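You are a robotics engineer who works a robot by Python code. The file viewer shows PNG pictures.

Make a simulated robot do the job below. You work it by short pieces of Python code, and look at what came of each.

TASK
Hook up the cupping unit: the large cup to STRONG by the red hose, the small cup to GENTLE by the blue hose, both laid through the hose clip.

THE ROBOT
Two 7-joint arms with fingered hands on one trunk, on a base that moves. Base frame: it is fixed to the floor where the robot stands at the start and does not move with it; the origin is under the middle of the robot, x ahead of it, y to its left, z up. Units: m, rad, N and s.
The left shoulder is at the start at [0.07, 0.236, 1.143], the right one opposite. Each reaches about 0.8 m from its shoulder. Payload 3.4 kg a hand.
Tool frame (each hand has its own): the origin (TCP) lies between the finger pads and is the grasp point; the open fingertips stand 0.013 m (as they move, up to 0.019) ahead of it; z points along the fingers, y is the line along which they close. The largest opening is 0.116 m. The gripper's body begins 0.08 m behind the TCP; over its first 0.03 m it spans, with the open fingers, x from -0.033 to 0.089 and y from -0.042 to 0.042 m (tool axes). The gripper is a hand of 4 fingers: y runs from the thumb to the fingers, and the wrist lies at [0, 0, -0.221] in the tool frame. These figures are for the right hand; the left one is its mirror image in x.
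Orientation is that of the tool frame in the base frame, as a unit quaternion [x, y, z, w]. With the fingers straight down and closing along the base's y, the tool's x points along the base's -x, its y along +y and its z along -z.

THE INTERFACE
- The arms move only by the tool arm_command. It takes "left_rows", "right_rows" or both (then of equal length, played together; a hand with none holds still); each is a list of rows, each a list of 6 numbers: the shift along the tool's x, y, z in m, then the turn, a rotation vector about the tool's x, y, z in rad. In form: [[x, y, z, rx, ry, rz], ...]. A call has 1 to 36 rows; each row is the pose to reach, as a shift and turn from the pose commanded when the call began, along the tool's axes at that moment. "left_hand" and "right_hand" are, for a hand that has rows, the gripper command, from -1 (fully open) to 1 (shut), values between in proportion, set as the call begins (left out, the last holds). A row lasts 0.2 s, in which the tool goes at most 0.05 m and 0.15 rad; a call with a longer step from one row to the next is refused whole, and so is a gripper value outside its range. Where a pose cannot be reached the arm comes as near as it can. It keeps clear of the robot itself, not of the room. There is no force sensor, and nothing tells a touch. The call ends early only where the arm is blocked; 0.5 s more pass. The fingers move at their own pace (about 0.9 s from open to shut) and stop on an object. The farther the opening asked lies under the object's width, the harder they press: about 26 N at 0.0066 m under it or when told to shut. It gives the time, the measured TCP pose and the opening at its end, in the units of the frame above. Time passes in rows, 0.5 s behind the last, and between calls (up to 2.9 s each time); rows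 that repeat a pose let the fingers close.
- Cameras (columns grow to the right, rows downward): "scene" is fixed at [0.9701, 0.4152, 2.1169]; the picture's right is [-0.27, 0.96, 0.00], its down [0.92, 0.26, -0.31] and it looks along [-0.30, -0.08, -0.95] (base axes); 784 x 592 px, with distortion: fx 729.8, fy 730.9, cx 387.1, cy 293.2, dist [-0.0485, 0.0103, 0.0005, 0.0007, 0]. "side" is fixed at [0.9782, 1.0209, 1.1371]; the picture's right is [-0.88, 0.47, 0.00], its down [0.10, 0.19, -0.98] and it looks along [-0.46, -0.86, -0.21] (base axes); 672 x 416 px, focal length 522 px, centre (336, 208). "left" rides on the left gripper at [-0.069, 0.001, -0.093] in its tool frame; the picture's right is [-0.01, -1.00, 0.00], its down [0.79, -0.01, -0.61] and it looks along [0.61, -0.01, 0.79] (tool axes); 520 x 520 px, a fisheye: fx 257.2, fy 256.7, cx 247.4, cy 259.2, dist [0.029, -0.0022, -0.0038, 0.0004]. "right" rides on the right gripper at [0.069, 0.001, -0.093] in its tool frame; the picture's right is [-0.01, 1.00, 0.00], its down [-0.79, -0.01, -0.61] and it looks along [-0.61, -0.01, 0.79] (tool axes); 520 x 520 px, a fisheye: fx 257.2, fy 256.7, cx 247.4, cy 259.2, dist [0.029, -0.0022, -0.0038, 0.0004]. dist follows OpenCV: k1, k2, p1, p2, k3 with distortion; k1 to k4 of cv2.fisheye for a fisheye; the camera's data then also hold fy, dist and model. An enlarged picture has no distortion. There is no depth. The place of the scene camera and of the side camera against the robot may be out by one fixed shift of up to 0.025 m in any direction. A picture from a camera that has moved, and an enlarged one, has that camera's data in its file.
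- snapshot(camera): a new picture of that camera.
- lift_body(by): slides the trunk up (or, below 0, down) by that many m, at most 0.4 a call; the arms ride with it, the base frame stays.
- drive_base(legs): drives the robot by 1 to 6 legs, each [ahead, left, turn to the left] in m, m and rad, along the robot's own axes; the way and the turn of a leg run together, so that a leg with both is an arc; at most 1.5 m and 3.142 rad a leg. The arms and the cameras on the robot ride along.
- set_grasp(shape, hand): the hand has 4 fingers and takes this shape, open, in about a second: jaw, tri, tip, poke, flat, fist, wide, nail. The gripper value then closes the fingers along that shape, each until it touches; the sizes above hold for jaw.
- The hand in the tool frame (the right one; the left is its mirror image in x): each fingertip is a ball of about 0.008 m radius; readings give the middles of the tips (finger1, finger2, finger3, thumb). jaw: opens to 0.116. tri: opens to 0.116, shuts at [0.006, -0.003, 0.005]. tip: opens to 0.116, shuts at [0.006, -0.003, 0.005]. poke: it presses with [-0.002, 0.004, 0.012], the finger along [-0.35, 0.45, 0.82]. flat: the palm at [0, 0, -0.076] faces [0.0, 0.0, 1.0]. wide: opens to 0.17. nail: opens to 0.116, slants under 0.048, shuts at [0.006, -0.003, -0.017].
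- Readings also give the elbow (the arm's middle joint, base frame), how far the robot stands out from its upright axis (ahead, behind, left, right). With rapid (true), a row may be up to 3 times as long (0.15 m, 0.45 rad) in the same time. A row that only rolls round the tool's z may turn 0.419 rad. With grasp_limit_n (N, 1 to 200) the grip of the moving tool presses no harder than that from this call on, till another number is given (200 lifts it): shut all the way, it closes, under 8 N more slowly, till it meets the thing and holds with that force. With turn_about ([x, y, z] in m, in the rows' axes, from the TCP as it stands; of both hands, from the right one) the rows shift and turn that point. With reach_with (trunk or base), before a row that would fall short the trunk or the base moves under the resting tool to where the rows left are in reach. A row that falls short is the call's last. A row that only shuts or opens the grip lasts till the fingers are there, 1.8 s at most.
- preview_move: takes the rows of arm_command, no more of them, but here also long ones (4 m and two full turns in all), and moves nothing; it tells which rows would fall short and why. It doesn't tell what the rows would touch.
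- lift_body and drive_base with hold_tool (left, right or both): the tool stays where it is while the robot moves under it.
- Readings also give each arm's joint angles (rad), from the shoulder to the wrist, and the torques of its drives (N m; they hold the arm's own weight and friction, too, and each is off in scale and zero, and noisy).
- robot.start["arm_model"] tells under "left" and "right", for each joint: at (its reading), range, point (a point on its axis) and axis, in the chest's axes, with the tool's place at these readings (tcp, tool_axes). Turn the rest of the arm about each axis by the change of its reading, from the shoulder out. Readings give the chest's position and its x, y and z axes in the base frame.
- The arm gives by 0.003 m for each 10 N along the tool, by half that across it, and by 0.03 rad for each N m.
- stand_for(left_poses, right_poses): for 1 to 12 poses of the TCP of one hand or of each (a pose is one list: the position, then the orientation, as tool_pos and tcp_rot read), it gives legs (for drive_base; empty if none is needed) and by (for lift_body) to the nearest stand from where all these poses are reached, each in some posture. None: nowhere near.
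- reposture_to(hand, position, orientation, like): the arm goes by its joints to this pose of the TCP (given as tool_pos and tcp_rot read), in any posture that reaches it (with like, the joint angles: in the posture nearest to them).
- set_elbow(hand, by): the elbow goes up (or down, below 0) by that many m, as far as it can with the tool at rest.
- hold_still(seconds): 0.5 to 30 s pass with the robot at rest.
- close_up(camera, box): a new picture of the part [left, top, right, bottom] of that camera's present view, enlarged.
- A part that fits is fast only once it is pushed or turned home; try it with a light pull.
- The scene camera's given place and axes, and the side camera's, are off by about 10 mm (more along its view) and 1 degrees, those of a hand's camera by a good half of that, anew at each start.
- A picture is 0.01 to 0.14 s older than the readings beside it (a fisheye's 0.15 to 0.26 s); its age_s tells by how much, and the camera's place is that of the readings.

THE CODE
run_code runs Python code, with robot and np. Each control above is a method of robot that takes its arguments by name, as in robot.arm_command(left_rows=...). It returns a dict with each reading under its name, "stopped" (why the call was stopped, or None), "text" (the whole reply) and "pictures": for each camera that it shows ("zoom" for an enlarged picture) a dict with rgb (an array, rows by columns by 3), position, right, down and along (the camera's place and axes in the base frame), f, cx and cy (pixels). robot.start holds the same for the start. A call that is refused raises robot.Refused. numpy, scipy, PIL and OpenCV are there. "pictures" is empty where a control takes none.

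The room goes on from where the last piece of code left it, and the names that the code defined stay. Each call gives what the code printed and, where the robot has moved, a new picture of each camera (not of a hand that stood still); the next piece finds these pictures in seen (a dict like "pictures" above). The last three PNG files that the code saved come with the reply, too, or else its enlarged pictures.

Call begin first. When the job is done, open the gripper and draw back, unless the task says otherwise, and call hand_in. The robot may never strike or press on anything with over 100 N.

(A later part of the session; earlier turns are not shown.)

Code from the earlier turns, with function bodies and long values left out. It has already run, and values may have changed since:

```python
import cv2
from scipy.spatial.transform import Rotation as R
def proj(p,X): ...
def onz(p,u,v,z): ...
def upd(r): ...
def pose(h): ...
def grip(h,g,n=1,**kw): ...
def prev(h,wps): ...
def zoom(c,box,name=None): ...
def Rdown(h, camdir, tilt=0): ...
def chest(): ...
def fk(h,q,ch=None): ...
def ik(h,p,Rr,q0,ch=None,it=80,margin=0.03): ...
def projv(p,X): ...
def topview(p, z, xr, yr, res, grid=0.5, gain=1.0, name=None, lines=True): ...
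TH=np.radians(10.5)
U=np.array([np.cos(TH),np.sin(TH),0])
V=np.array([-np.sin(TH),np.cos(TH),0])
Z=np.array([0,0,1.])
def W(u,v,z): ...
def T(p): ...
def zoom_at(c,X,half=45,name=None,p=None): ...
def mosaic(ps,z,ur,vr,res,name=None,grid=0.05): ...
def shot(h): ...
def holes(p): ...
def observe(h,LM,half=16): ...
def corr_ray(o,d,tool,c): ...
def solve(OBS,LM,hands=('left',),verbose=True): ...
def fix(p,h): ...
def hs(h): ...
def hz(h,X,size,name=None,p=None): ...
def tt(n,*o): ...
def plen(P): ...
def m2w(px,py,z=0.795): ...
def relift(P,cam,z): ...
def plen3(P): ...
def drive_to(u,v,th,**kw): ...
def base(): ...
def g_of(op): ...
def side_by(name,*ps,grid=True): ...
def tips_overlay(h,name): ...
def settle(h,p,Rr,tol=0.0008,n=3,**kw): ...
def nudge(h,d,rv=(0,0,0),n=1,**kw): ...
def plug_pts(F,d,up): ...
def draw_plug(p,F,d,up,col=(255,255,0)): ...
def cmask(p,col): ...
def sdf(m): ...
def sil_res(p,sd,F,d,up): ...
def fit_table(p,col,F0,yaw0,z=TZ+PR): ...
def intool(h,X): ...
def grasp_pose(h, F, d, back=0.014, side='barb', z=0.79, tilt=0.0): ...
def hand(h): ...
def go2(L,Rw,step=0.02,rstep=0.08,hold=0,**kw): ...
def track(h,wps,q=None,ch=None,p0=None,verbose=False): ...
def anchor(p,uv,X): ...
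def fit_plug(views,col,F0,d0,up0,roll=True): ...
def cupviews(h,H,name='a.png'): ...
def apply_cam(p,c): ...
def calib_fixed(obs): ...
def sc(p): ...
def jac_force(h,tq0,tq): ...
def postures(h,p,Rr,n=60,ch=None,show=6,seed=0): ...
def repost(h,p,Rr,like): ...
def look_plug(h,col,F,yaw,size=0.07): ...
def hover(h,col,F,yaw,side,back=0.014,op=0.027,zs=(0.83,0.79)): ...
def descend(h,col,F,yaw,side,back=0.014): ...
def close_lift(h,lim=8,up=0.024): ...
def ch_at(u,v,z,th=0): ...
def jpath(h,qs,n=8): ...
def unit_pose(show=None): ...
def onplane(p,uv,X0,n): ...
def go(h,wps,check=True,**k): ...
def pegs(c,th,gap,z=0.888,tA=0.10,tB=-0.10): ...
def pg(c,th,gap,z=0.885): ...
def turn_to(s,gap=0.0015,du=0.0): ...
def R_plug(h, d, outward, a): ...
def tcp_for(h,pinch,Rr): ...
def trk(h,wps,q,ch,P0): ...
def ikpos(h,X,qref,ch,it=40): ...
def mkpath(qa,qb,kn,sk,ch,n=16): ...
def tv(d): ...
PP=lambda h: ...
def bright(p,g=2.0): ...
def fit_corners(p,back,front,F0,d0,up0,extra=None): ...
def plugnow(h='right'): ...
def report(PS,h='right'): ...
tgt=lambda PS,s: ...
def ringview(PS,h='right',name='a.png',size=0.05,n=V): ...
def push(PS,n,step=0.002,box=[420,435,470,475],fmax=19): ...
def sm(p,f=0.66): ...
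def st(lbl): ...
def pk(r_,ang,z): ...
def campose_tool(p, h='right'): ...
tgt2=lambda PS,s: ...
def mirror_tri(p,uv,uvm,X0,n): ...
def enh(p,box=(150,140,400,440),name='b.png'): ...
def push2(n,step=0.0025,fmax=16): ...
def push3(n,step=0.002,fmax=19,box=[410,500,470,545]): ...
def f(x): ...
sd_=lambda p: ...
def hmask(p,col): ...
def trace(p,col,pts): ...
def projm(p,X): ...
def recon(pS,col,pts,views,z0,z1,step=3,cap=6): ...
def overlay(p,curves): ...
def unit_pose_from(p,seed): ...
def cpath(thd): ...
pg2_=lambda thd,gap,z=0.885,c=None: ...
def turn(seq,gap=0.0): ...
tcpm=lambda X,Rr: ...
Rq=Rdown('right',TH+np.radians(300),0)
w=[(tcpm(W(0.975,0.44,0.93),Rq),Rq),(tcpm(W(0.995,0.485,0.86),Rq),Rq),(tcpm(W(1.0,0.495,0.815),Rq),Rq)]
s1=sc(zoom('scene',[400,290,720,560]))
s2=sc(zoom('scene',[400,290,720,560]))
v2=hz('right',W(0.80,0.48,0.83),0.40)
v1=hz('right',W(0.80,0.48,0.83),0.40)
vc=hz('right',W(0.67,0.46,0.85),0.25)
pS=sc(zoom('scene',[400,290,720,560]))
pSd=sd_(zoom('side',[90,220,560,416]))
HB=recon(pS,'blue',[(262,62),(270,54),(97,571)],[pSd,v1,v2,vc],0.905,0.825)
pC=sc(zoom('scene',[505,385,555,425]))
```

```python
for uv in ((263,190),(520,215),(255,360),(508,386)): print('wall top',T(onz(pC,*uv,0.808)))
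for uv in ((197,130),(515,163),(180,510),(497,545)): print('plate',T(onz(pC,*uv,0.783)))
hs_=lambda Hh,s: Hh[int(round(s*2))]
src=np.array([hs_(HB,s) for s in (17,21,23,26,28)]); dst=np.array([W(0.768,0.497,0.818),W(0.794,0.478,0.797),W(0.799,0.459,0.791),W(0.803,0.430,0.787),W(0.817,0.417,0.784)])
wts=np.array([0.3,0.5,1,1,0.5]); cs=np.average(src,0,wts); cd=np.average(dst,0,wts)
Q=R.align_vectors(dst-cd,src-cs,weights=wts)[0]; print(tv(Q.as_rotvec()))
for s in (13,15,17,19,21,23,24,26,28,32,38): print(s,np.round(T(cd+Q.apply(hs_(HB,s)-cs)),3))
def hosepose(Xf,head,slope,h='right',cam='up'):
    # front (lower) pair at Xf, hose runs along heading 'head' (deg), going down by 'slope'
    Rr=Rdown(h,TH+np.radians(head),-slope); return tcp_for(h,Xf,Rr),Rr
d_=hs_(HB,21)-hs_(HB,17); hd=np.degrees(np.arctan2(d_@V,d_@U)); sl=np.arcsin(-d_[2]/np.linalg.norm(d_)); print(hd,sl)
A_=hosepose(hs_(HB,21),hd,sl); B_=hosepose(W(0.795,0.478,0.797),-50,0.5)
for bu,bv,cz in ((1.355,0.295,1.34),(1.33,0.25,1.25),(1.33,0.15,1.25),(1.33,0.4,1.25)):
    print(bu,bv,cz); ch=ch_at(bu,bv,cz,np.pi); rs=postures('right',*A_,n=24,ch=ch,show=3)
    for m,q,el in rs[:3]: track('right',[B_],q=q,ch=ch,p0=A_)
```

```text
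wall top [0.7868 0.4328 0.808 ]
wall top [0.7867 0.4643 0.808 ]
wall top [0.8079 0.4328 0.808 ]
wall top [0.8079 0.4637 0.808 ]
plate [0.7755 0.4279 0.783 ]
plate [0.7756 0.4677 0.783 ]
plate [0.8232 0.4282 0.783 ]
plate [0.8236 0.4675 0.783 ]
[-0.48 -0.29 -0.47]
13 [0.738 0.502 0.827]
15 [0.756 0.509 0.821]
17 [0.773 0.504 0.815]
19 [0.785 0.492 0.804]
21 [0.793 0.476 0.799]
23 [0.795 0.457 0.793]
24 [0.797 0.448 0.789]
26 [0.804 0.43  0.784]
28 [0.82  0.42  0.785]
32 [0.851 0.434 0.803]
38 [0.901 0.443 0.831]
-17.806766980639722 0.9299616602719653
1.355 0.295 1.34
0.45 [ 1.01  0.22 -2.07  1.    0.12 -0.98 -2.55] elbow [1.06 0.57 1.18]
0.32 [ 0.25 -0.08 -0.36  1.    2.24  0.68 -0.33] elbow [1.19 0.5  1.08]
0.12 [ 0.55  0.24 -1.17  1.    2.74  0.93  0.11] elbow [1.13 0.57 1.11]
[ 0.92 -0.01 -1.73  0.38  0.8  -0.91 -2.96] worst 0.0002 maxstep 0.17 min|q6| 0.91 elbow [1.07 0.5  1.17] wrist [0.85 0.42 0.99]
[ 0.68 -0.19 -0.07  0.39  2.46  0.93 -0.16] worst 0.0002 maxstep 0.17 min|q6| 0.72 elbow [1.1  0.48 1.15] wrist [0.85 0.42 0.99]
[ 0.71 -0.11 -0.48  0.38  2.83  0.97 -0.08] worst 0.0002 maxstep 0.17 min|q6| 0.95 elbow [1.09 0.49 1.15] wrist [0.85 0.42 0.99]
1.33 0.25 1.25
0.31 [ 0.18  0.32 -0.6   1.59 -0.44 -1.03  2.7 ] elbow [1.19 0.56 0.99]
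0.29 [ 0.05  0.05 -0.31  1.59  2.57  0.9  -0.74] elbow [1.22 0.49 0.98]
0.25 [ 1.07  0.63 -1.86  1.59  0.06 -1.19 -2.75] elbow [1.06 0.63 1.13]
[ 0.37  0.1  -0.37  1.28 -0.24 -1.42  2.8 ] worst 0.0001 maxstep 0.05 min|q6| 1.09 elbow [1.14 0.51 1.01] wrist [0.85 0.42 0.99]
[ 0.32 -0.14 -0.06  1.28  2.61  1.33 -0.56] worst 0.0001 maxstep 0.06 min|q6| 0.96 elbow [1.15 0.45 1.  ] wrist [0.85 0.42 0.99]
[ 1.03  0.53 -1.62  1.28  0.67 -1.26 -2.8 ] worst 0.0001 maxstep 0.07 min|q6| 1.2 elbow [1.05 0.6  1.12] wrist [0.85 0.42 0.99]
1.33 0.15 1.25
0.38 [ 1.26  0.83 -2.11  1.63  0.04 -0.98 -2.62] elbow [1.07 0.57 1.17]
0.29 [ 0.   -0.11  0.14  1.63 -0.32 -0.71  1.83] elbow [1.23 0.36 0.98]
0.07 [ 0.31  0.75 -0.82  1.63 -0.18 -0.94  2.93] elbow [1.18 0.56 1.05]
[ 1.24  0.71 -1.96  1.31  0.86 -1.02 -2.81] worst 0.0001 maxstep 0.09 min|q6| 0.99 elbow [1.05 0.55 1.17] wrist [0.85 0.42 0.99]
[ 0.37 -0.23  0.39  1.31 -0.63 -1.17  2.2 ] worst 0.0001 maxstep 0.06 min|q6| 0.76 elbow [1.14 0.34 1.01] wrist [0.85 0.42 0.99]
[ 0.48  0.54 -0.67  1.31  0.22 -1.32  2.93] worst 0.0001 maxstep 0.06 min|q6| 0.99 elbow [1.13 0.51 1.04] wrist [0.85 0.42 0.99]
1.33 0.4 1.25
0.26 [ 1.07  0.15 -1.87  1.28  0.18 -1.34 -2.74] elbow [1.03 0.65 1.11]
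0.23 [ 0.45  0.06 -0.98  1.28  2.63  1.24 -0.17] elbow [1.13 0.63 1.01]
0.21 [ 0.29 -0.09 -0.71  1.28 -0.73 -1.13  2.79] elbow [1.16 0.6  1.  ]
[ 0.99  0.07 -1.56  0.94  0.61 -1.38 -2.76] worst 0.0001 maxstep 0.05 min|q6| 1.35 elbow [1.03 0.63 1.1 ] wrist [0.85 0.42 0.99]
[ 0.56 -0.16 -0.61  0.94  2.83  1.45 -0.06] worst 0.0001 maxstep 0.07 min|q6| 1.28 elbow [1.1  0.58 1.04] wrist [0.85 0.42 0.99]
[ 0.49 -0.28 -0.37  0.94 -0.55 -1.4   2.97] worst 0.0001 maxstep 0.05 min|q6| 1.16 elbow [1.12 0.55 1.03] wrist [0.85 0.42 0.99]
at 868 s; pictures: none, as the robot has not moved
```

```python
Pl_,Rl_=pose('left')
go('left',[(Pl_+0.09*Z,Rl_),(W(0.98,0.02,1.02),Rdown('left',TH+np.radians(75),0))])
go('right',[(W(1.02,0.45,0.97),Rdown('right',TH+np.radians(230),0)),(W(1.0,0.45,0.97),Rdown('right',TH+np.radians(280),0))],grip=g_of(0.028))
upd(robot.lift_body(by=-0.07,hold_tool='both')); drive_to(1.345,0.21,np.pi,hold_tool='both')
back=lambda P,d:(P[0]-d*P[1].apply([0,0,1]),P[1])
w=[(W(0.93,0.45,0.94),Rdown('right',TH+np.radians(315),-0.45)),back(A_,0.06)]
track('right',w); prev('right',w)
```

```text
left at T [0.9812 0.0221 1.0227] err [1.2 2.1 2.7] rot err 0.005 open 0.0042 q [1.765, 1.225, -2.136, 2.171, -1.74, 1.216, 0.695]
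right at T [1.0007 0.4517 0.9701] err [0.7 1.7 0.1] rot err 0.005 open 0.0274 q [1.297, 0.895, -1.81, 2.135, 1.164, -1.29, -1.997]
base T [1.3465 0.2035] heading -3.1373 chest z 1.275 out [0.422, 0.263, 0.521, 0.555]
[ 1.28  0.71 -2.13  1.78  0.09 -1.22 -2.57] worst 0.0 maxstep 0.08 min|q6| 1.22 elbow [1.07 0.6  1.2 ] wrist [0.98 0.39 1.  ]
every row is in reach
right fingertips at the last pose, as now bent (base frame): [[0.72, 0.604, 0.893], [0.742, 0.601, 0.863], [0.737, 0.557, 0.863], [0.714, 0.56, 0.893]]
at 879 s; pictures: scene, right, left, side
```

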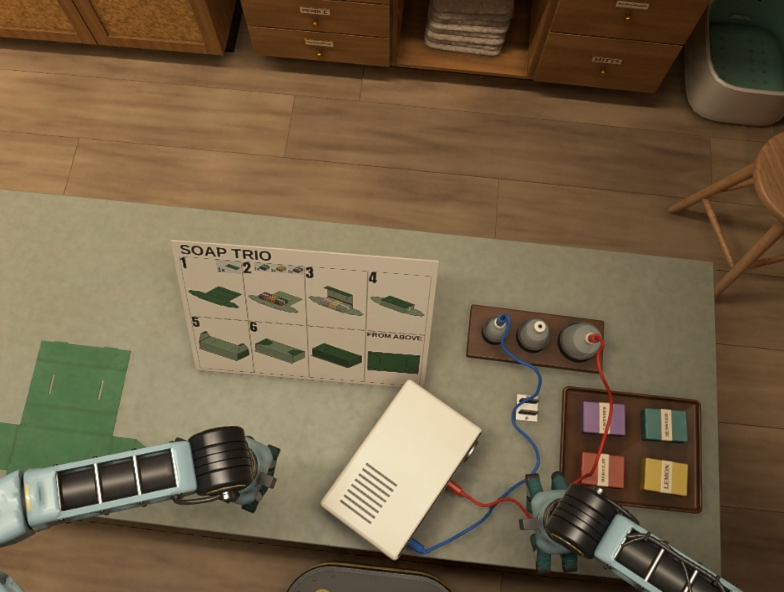

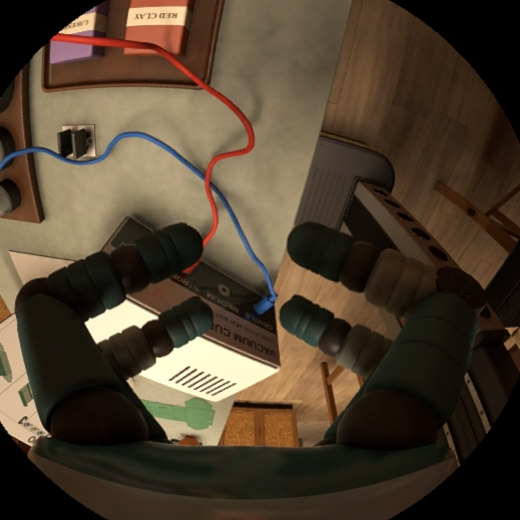

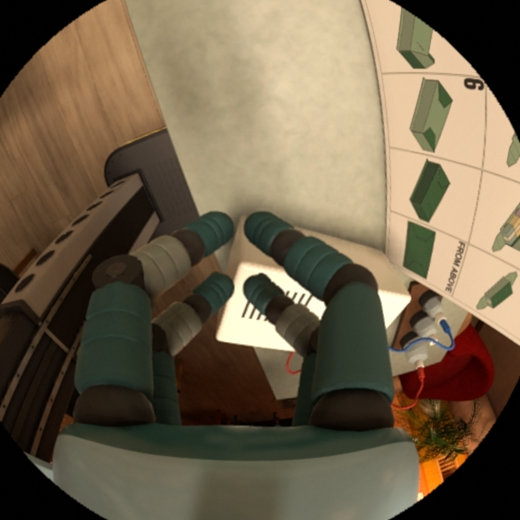

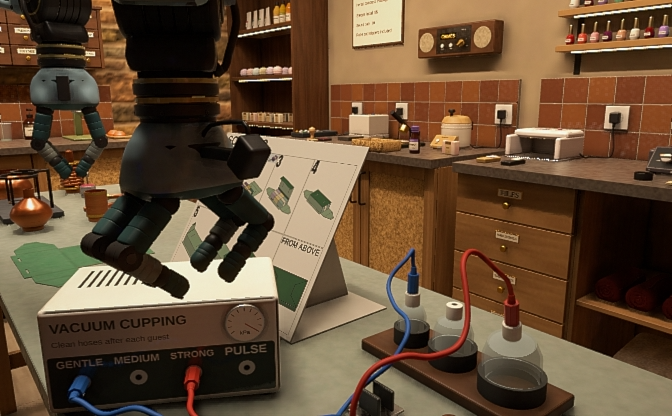

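```python
go('right',w,step=0.025,rstep=0.09,hold=1)
CLIP=np.array([W(u,v,z) for u in (0.7868,0.7913,0.8079,0.8124) for v in (0.433,0.464) for z in (0.808,)])
def ovl(p,curves,pts=CLIP):
    q=overlay(p,curves)
    for X in pts:
        u,v=proj(p,X); cv2.circle(q['rgb'],(int(round(u)),int(round(v))),2,(0,255,0),-1)
    return q
v1=hz('right',hs_(HB,21),0.13)
go('right',[back(A_,0.025)],step=0.012,hold=1); v2=hz('right',hs_(HB,21),0.11)
side_by('a.png',ovl(bright(v1,1.4),[HB[20:70]]),ovl(bright(v2,1.4),[HB[20:70]]))
```

```text
right at T [0.8072 0.4428 0.866 ] err [-0.7  0.7 -2. ] rot err 0.002 open 0.0274 q [1.276, 0.726, -2.133, 1.787, 0.079, -1.22, -2.573]
right at T [0.7818 0.4506 0.8503] err [ 0.6 -0.1  3.3] rot err 0.001 open 0.0274 q [1.248, 0.677, -2.122, 1.637, 0.084, -1.121, -2.571]
at 884 s; pictures: scene, right, side, a.png
```

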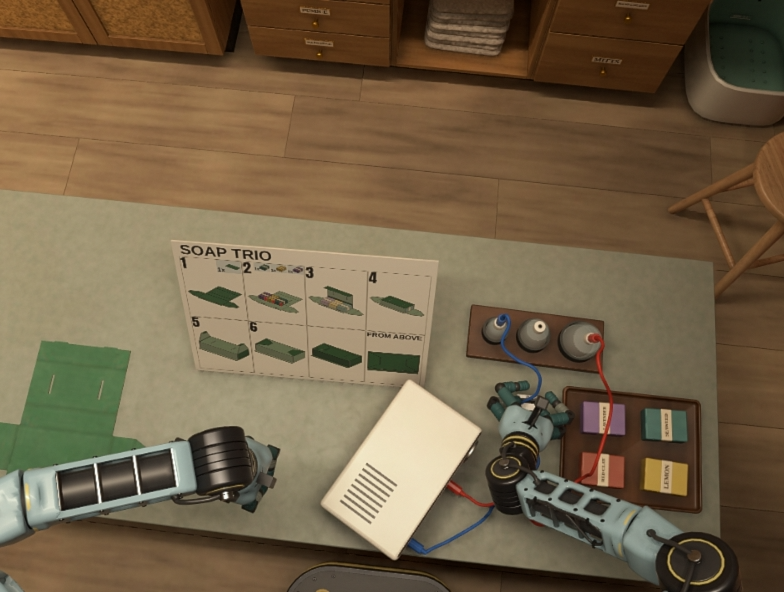

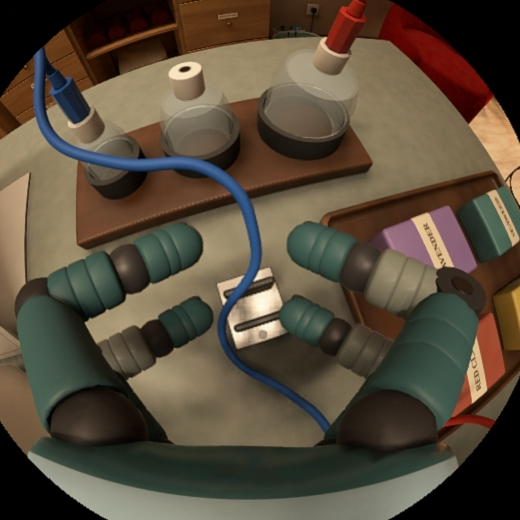

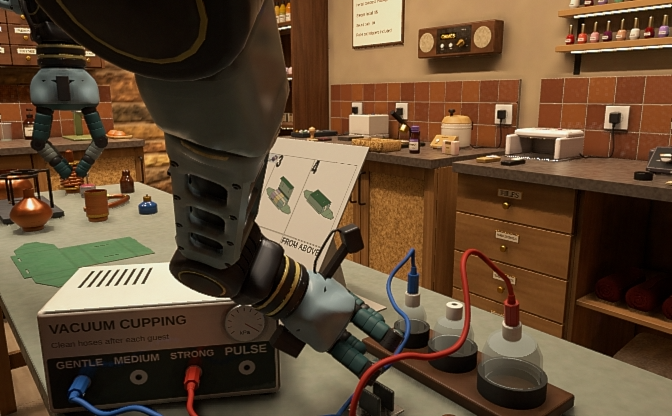

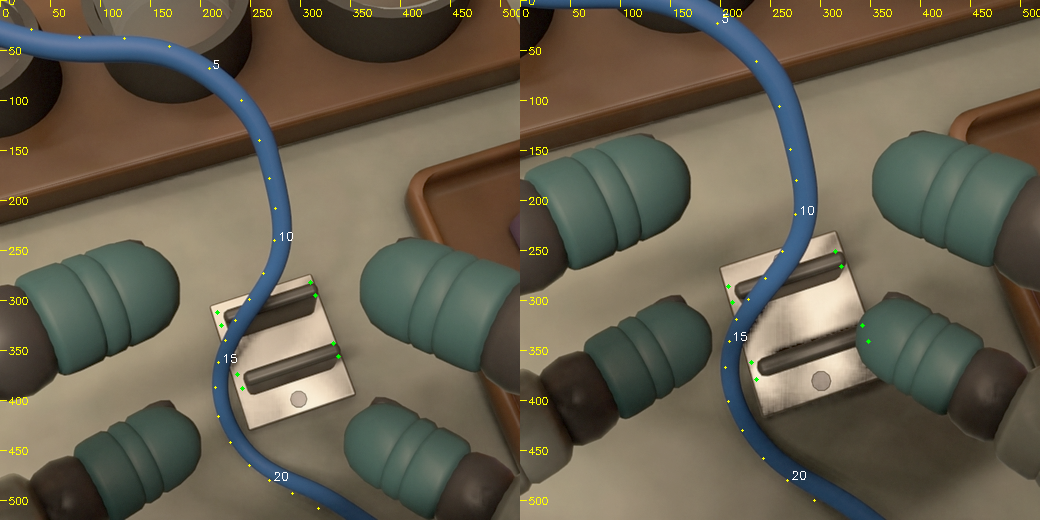

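```python
A_=hosepose(hs_(HB,21)+0.002*V+0.001*Z,hd,sl)
go('right',[A_],step=0.007,hold=1); v1=hz('right',hs_(HB,20),0.10)
grip('right',1.0,6,grasp_limit_n=6); hand('right'); v2=hz('right',hs_(HB,20),0.10)
side_by('a.png',ovl(bright(v1,1.4),[HB[20:70]]),bright(v2,1.4)); side_by('b.png',zoom('side',[320,320,450,416]))
```

```text
right at T [0.7628 0.458  0.8314] err [ 0.7 -0.9 -1.7] rot err 0.001 open 0.0274 q [1.213, 0.63, -2.117, 1.497, 0.08, -1.033, -2.56]
right T [0.7628 0.4581 0.8315] open 0.0 tips [[19.1, 10.2, -15.9], [-18.6, 10.5, -16.7], [-19.1, -8.5, -16.7], [18.8, -8.9, -16.0]] tq [12.27, 1.15, 4.74, -0.14, -0.44, -0.4, -0.07]
at 888 s; pictures: scene, right, side, a.png, b.png
```

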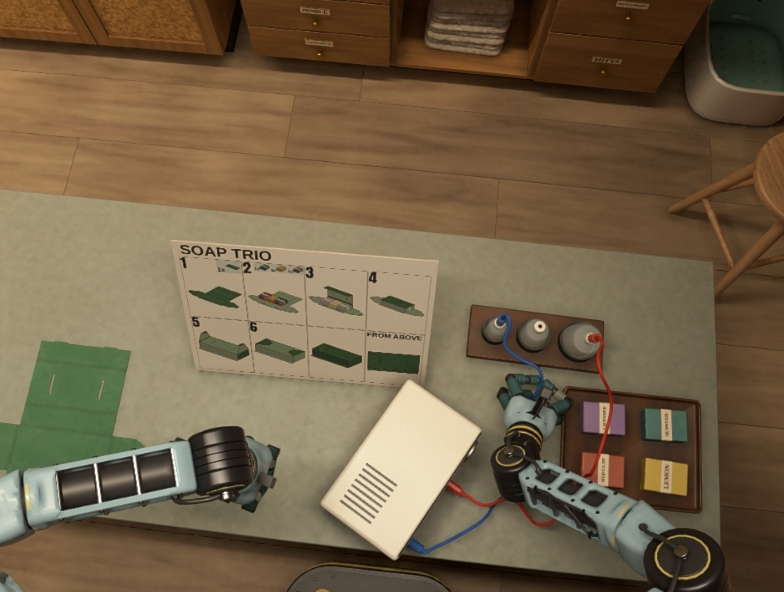

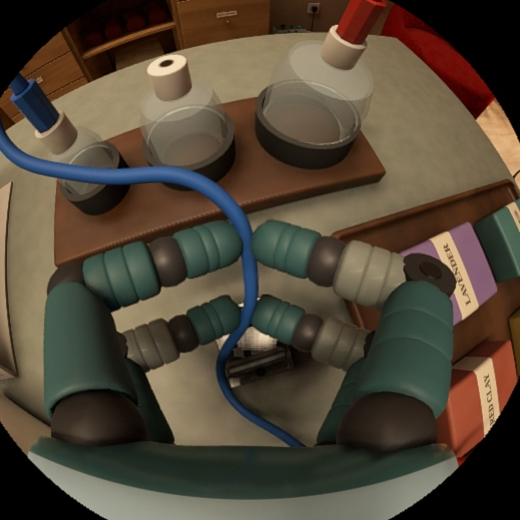

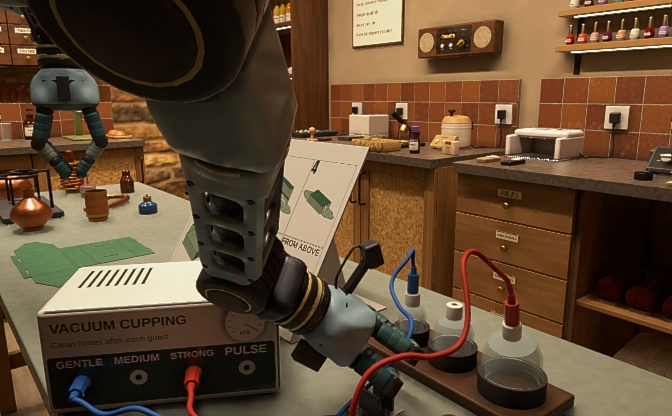

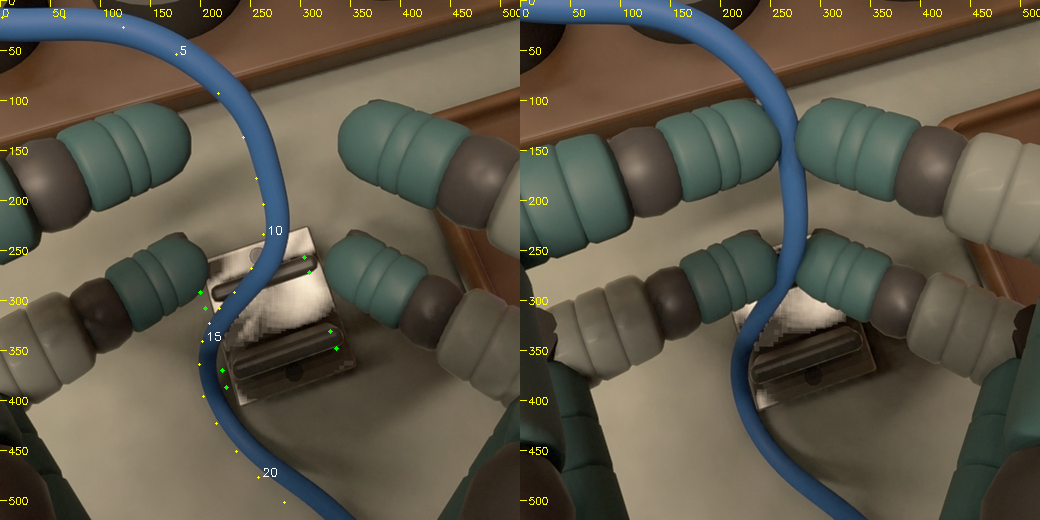

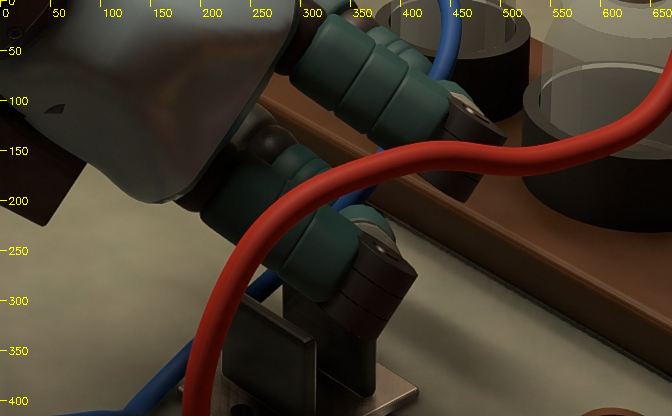

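```python
CLIP=np.array([W(u,v,0.808) for u in (0.7868,0.7913,0.8079,0.8124) for v in (0.4352,0.466)])
B1=hosepose(W(0.790,0.470,0.828),-32,0.75); B2=hosepose(W(0.7935,0.484,0.818),-45,0.55)
go('right',[B1,B2],step=0.007,rstep=0.06,hold=2)
Cl=W(0.7996,0.4506,0.80)
v1=hz('right',Cl+0.01*V,0.10)
side_by('a.png',ovl(bright(v1,1.4),[]),zoom('side',[320,320,450,416]))
```

```text
right at T [0.7742 0.5022 0.8134] err [-1.4  0.3  0.4] rot err 0.007 open 0.0 q [1.223, 0.602, -1.939, 1.286, 0.77, -1.059, -2.786]
at 891 s; pictures: scene, right, side, a.png
```

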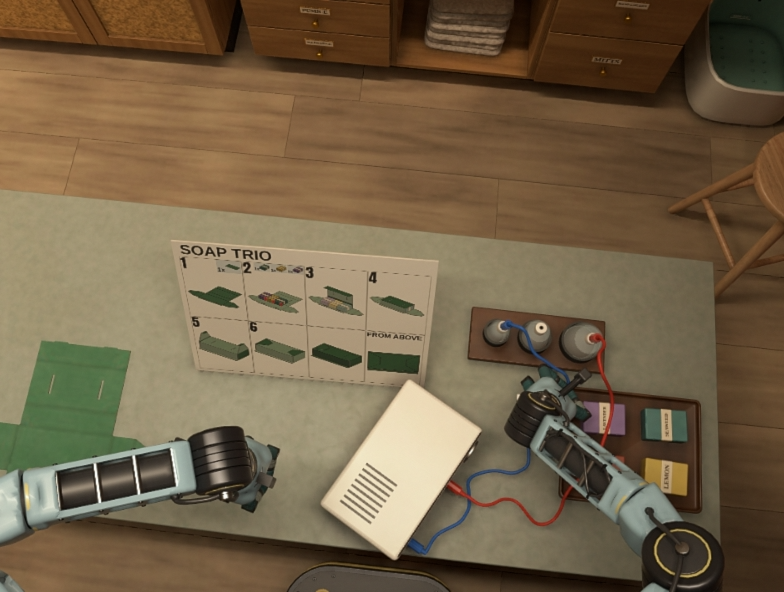

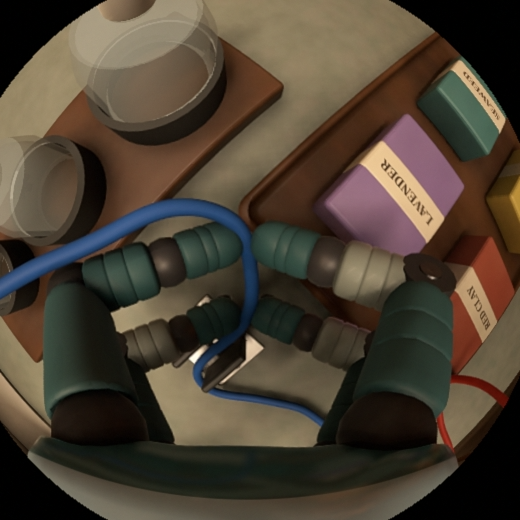

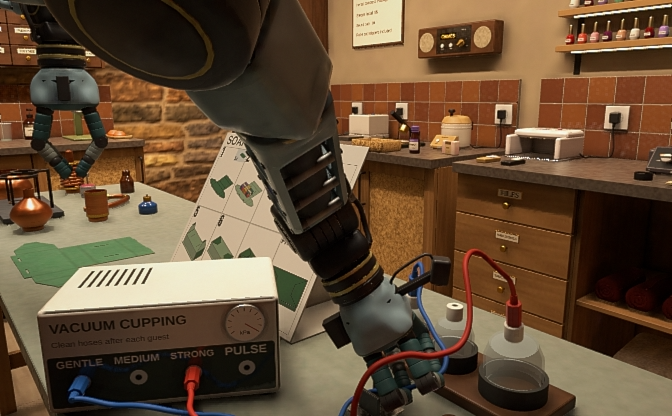

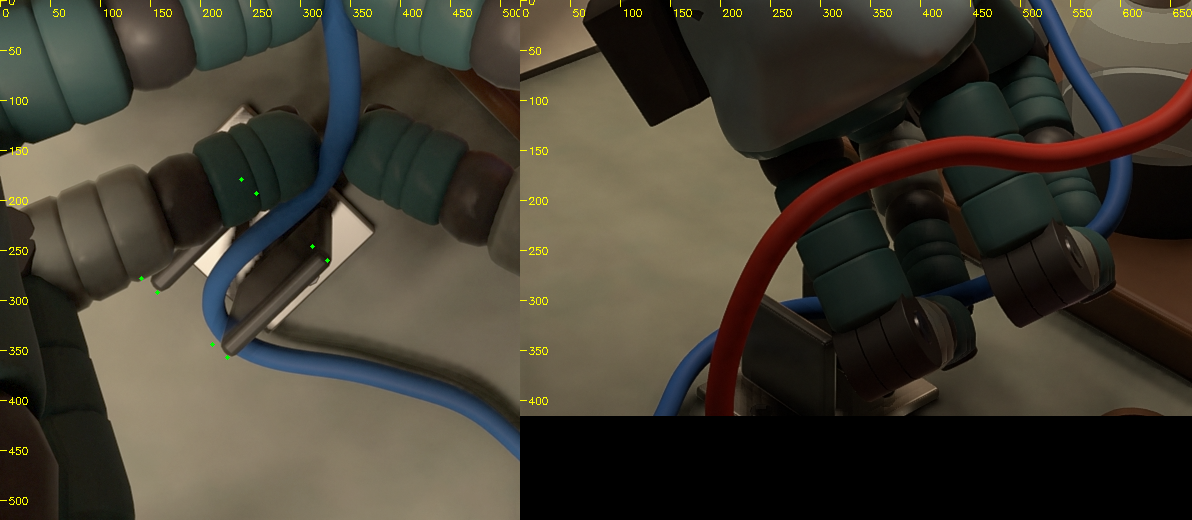

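```python
go('right',[hosepose(W(0.7915,0.487,0.810),-43,0.6)],step=0.004,rstep=0.05,hold=1); v1=hz('right',Cl+0.01*V,0.10); s1=zoom('side',[320,320,450,416])
go('right',[hosepose(W(0.787,0.487,0.802),-38,0.6)],step=0.004,rstep=0.05,hold=1); v2=hz('right',Cl+0.01*V,0.10); s2=zoom('side',[320,320,450,416]); hand('right')
side_by('a.png',ovl(bright(v1,1.4),[]),ovl(bright(v2,1.4),[])); side_by('b.png',s1,s2)
```

```text
right at T [0.7731 0.5047 0.8074] err [0.3 0.2 1.1] rot err 0.005 open 0.0 q [1.204, 0.597, -1.962, 1.285, 0.693, -1.04, -2.747]
right at T [0.7682 0.503  0.7966] err [ 1.4  0.3 -1.7] rot err 0.005 open 0.0 q [1.19, 0.593, -1.977, 1.257, 0.665, -0.96, -2.794]
right T [0.7682 0.503  0.7966] open 0.0 tips [[19.1, 10.2, -15.9], [-18.6, 10.5, -16.7], [-19.1, -8.5, -16.7], [18.8, -8.9, -16.0]] tq [11.62, 2.42, 4.17, -0.81, -0.03, -0.5, -0.1]
at 893 s; pictures: scene, right, side, a.png, b.png
```

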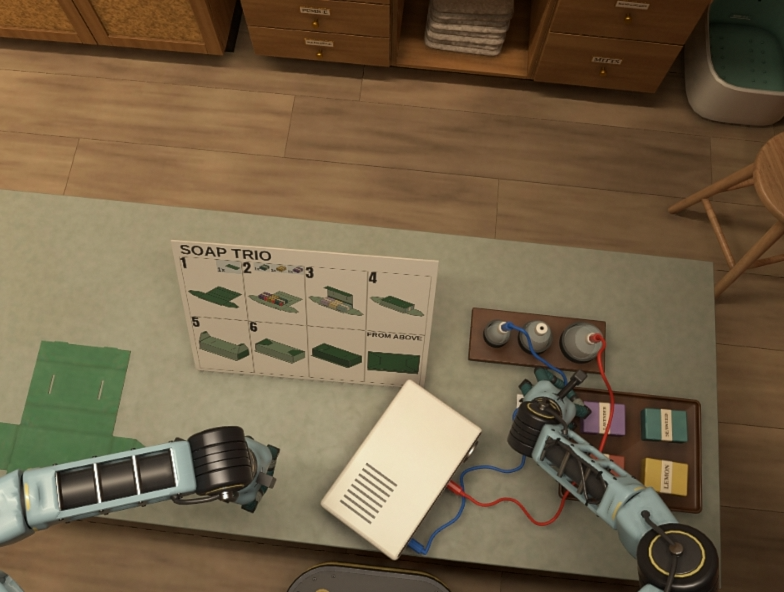

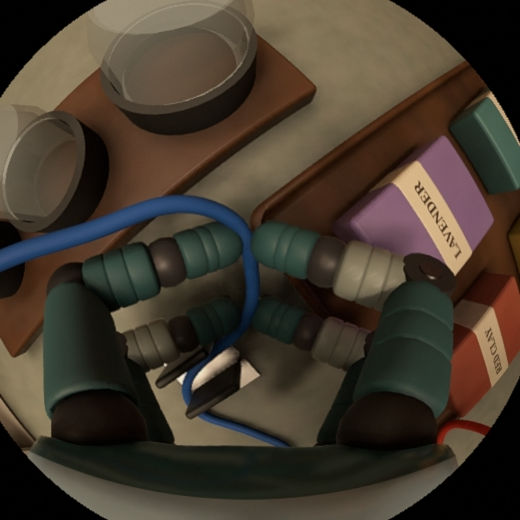

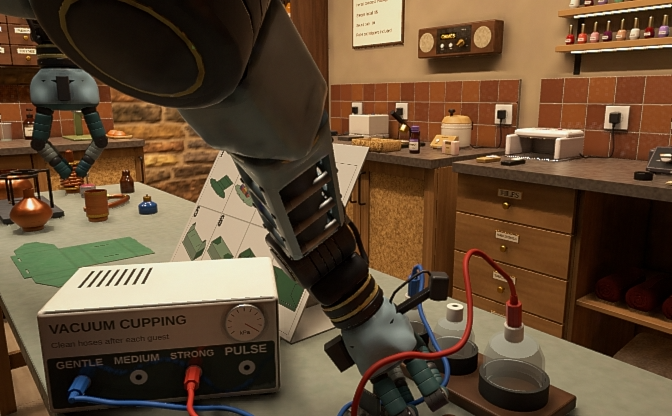

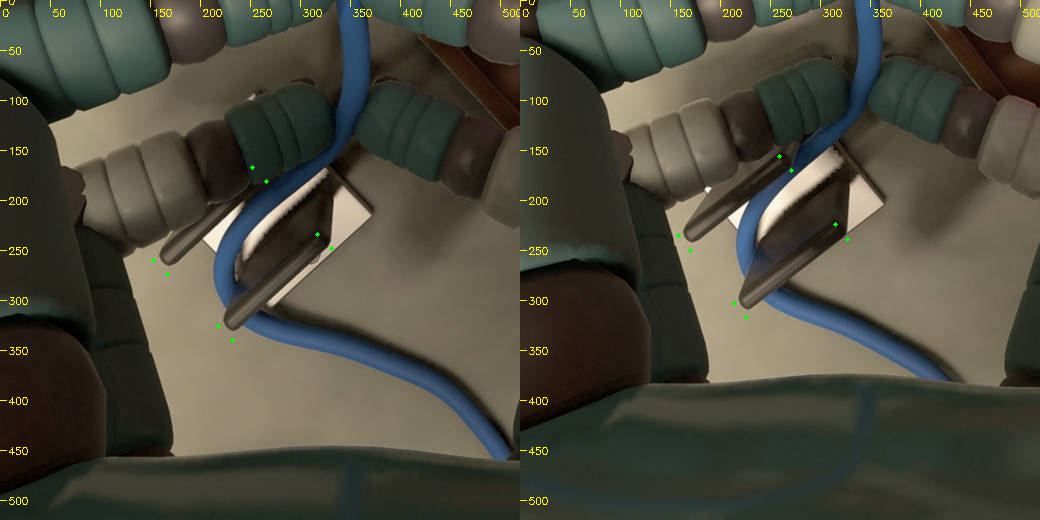

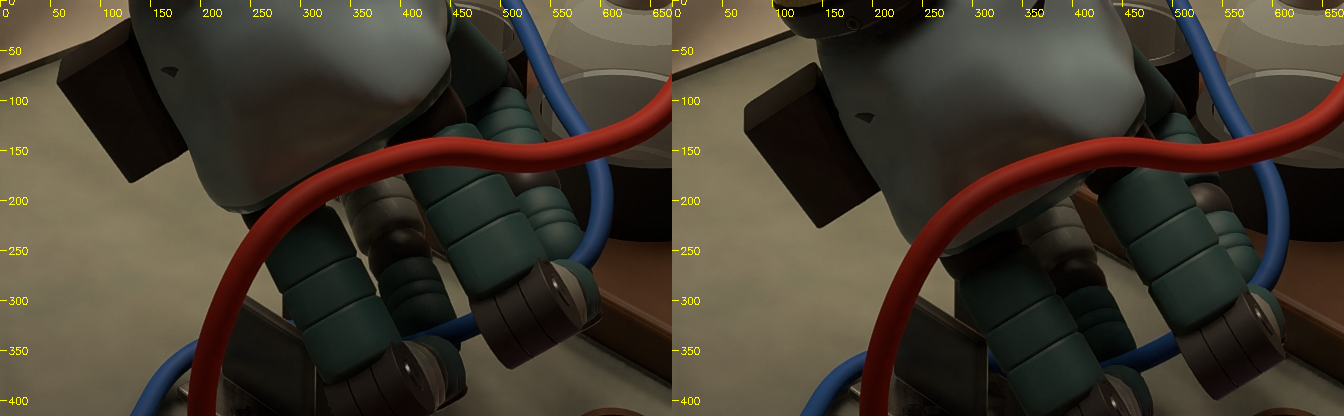

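```python
nudge('right',-0.003*Z-0.002*U-0.001*V,n=2); print(T(PP('right')))
grip('right',g_of(0.014),6); hand('right')
v1=hz('right',Cl+0.01*V,0.12); s1=zoom('side',[320,320,450,416])
side_by('a.png',ovl(bright(v1,1.4),[]),s1)
```

```text
[0.7869 0.4843 0.7981]
right T [0.765  0.4999 0.7937] open 0.014 tips [[18.9, 14.3, -17.1], [-18.5, 15.6, -16.2], [-19.0, -15.4, -17.7], [19.3, -14.4, -17.0]] tq [13.33, 1.61, 4.48, -1.2, -0.4, -0.37, -0.08]
at 896 s; pictures: scene, right, side, a.png
```

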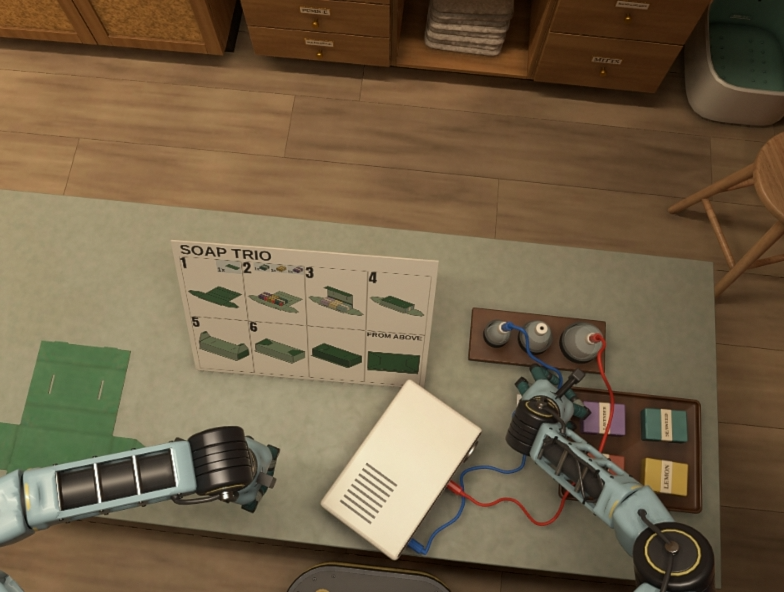

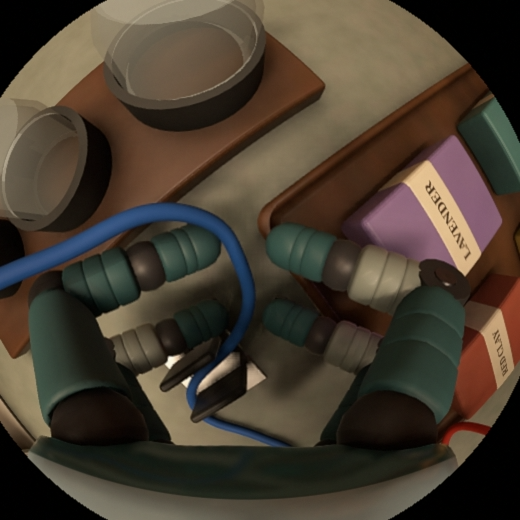

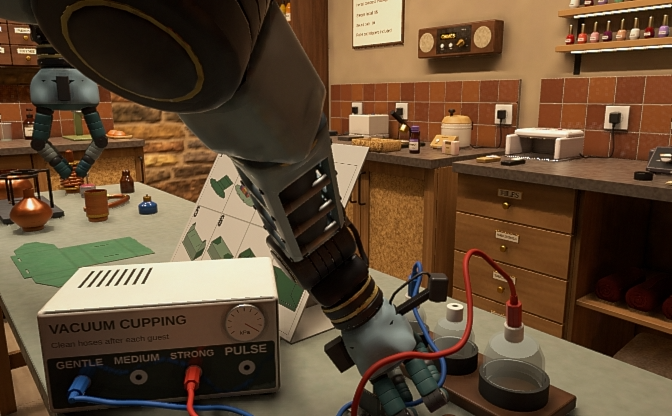

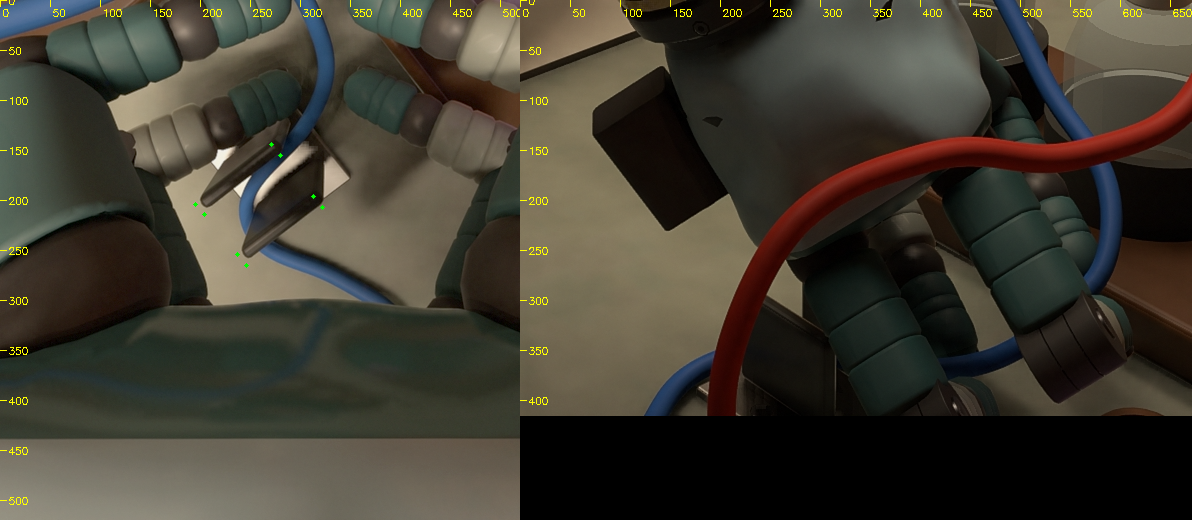

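```python
P_,R_=pose('right'); zt=R_.apply([0,0,1]); yl=R_.apply([0,-1,0]); print(tv(zt),tv(yl))
nudge('right',-0.006*zt+0.003*Z+0.004*yl,n=2); v1=hz('right',Cl+0.015*V,0.14)
nudge('right',-0.012*zt+0.003*yl,n=3,right_hand=g_of(0.022)); v2=hz('right',Cl+0.015*V,0.14)
nudge('right',-0.03*zt,n=5); v3=hz('right',Cl+0.015*V,0.14)
side_by('a.png',*[bright(v,1.4) for v in (v1,v2,v3)]); side_by('b.png',zoom('side',[320,320,450,416]))
```

```text
[-0.45  0.34 -0.83] [-0.62 -0.79  0.01]
at 900 s; pictures: scene, right, side, a.png, b.png
```

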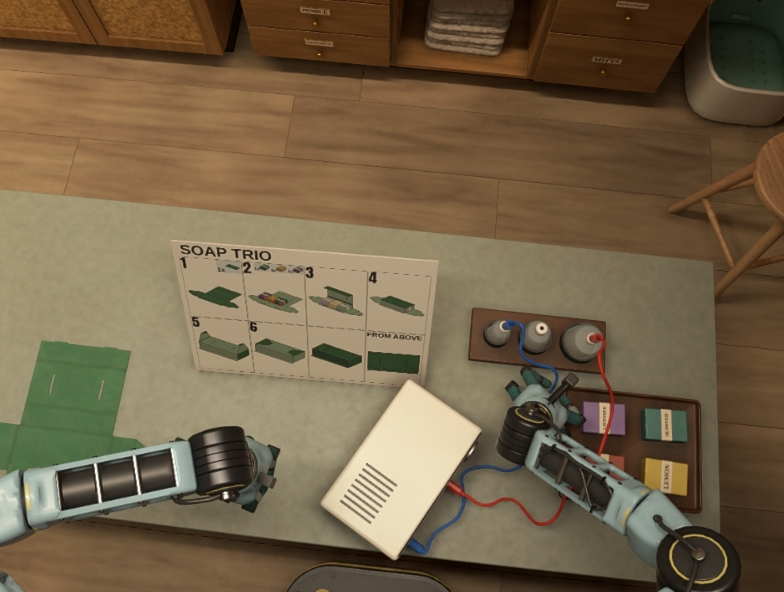

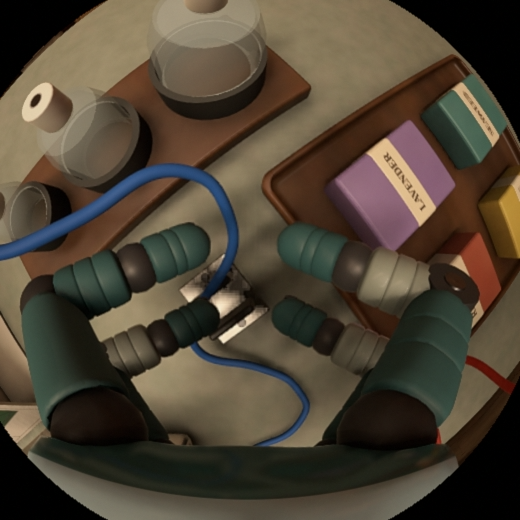

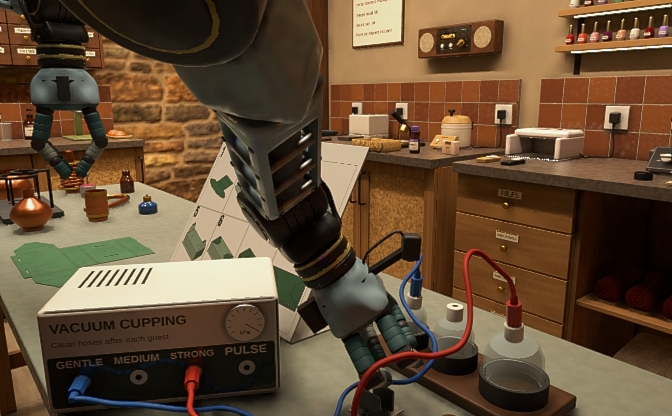

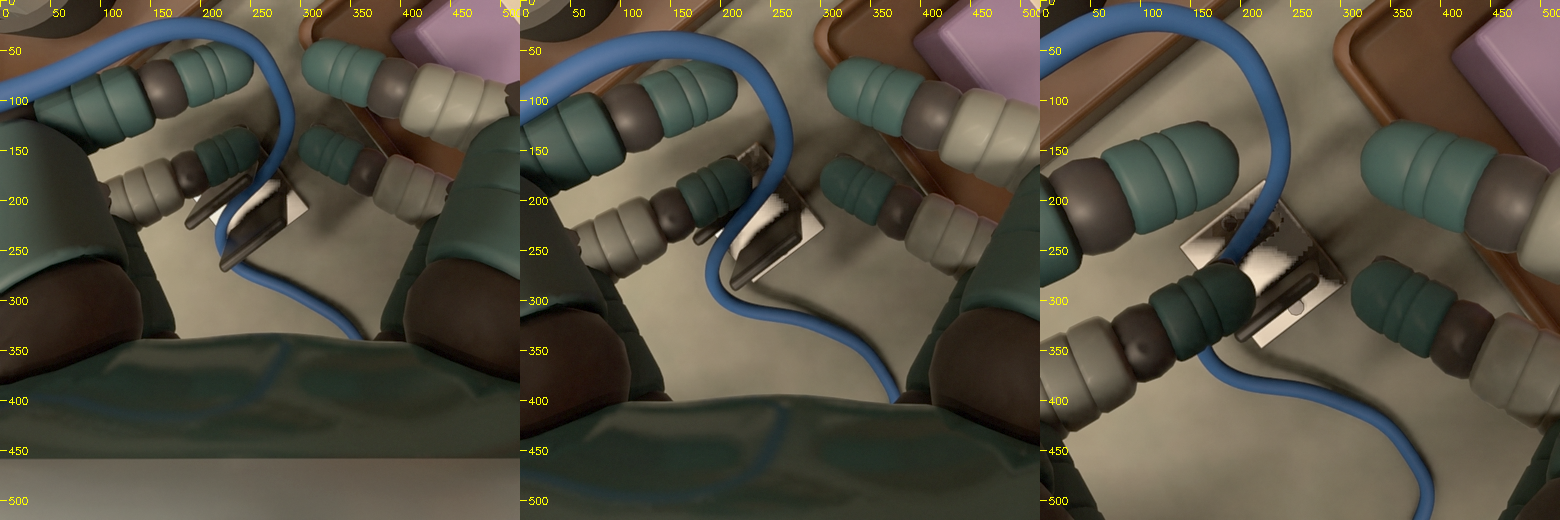

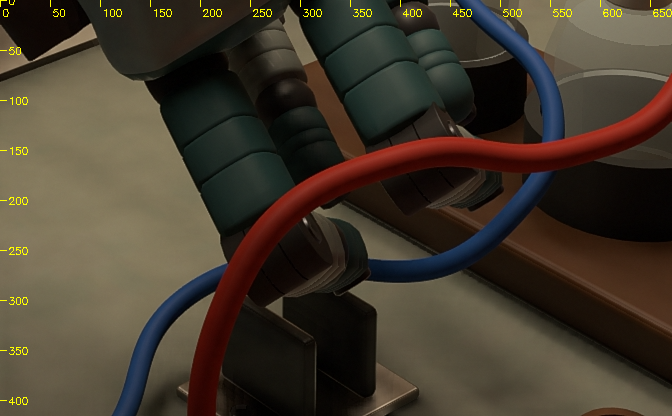

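```python
P_,R_=pose('right')
go('right',[(P_+0.05*Z+0.02*U,R_),(W(0.93,0.45,0.95),Rdown('right',TH+np.radians(315),-0.45))],step=0.02); v3=hz('right',W(0.80,0.45,0.82),0.30)
go('right',[(W(1.0,0.50,0.96),Rdown('right',TH+np.radians(270),0)),(W(1.02,0.52,0.95),Rdown('right',TH+np.radians(205),0.0))],grip=-1); v2=hz('right',W(0.80,0.45,0.83),0.36)
go('right',[(W(1.05,0.42,0.96),Rdown('right',TH+np.radians(165),0.1))]); v1=hz('right',W(0.80,0.45,0.83),0.40)
go('right',[(W(1.12,0.40,0.96),Rdown('right',TH+np.radians(165),-0.1))])
pS=sc(zoom('scene',[400,290,720,560])); pSd=sd_(zoom('side',[40,220,560,416]))
side_by('a.png',v1,v2,v3); side_by('b.png',pS,pSd)
```

```text
right at T [0.9308 0.4502 0.9485] err [ 0.8  0.2 -1.5] rot err 0.009 open 0.0216 q [1.45, 0.979, -1.902, 2.232, 0.848, -1.52, -2.541]
right at T [1.0205 0.5206 0.9519] err [0.5 0.6 1.9] rot err 0.008 open 0.1156 q [1.311, 1.536, -1.689, 2.316, 1.306, -1.3, -1.187]
Traceback (most recent call last):
  File "code189", line 4, in <module>
    go('right',[(W(1.05,0.42,0.96),Rdown('right',TH+np.radians(165),0.1))]); v1=hz('right',W(0.80,0.45,0.83),0.40)
    ~~^^^^^^^^^^^^^^^^^^^^^^^^^^^^^^^^^^^^^^^^^^^^^^^^^^^^^^^^^^^^^^^^^^^^^
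  File "code89", line 7, in go
    if 'every row is in reach' not in t: raise RuntimeError(t.split('\n')[0])
                                         ^^^^^^^^^^^^^^^^^^^^^^^^^^^^^^^^^^^^
RuntimeError: right hand would fall short: row 2 (row 2: joint 4 at its end (1 is at the shoulder); short by 0.015 m and 0.087 rad; the last pose is in reach with the trunk moved by 0.05 m; with reach_with the robot looks for a place from which the rows are in reach)
at 907 s; pictures: scene, right, side, 1344_zoom.png, 1348_zoom.png
```

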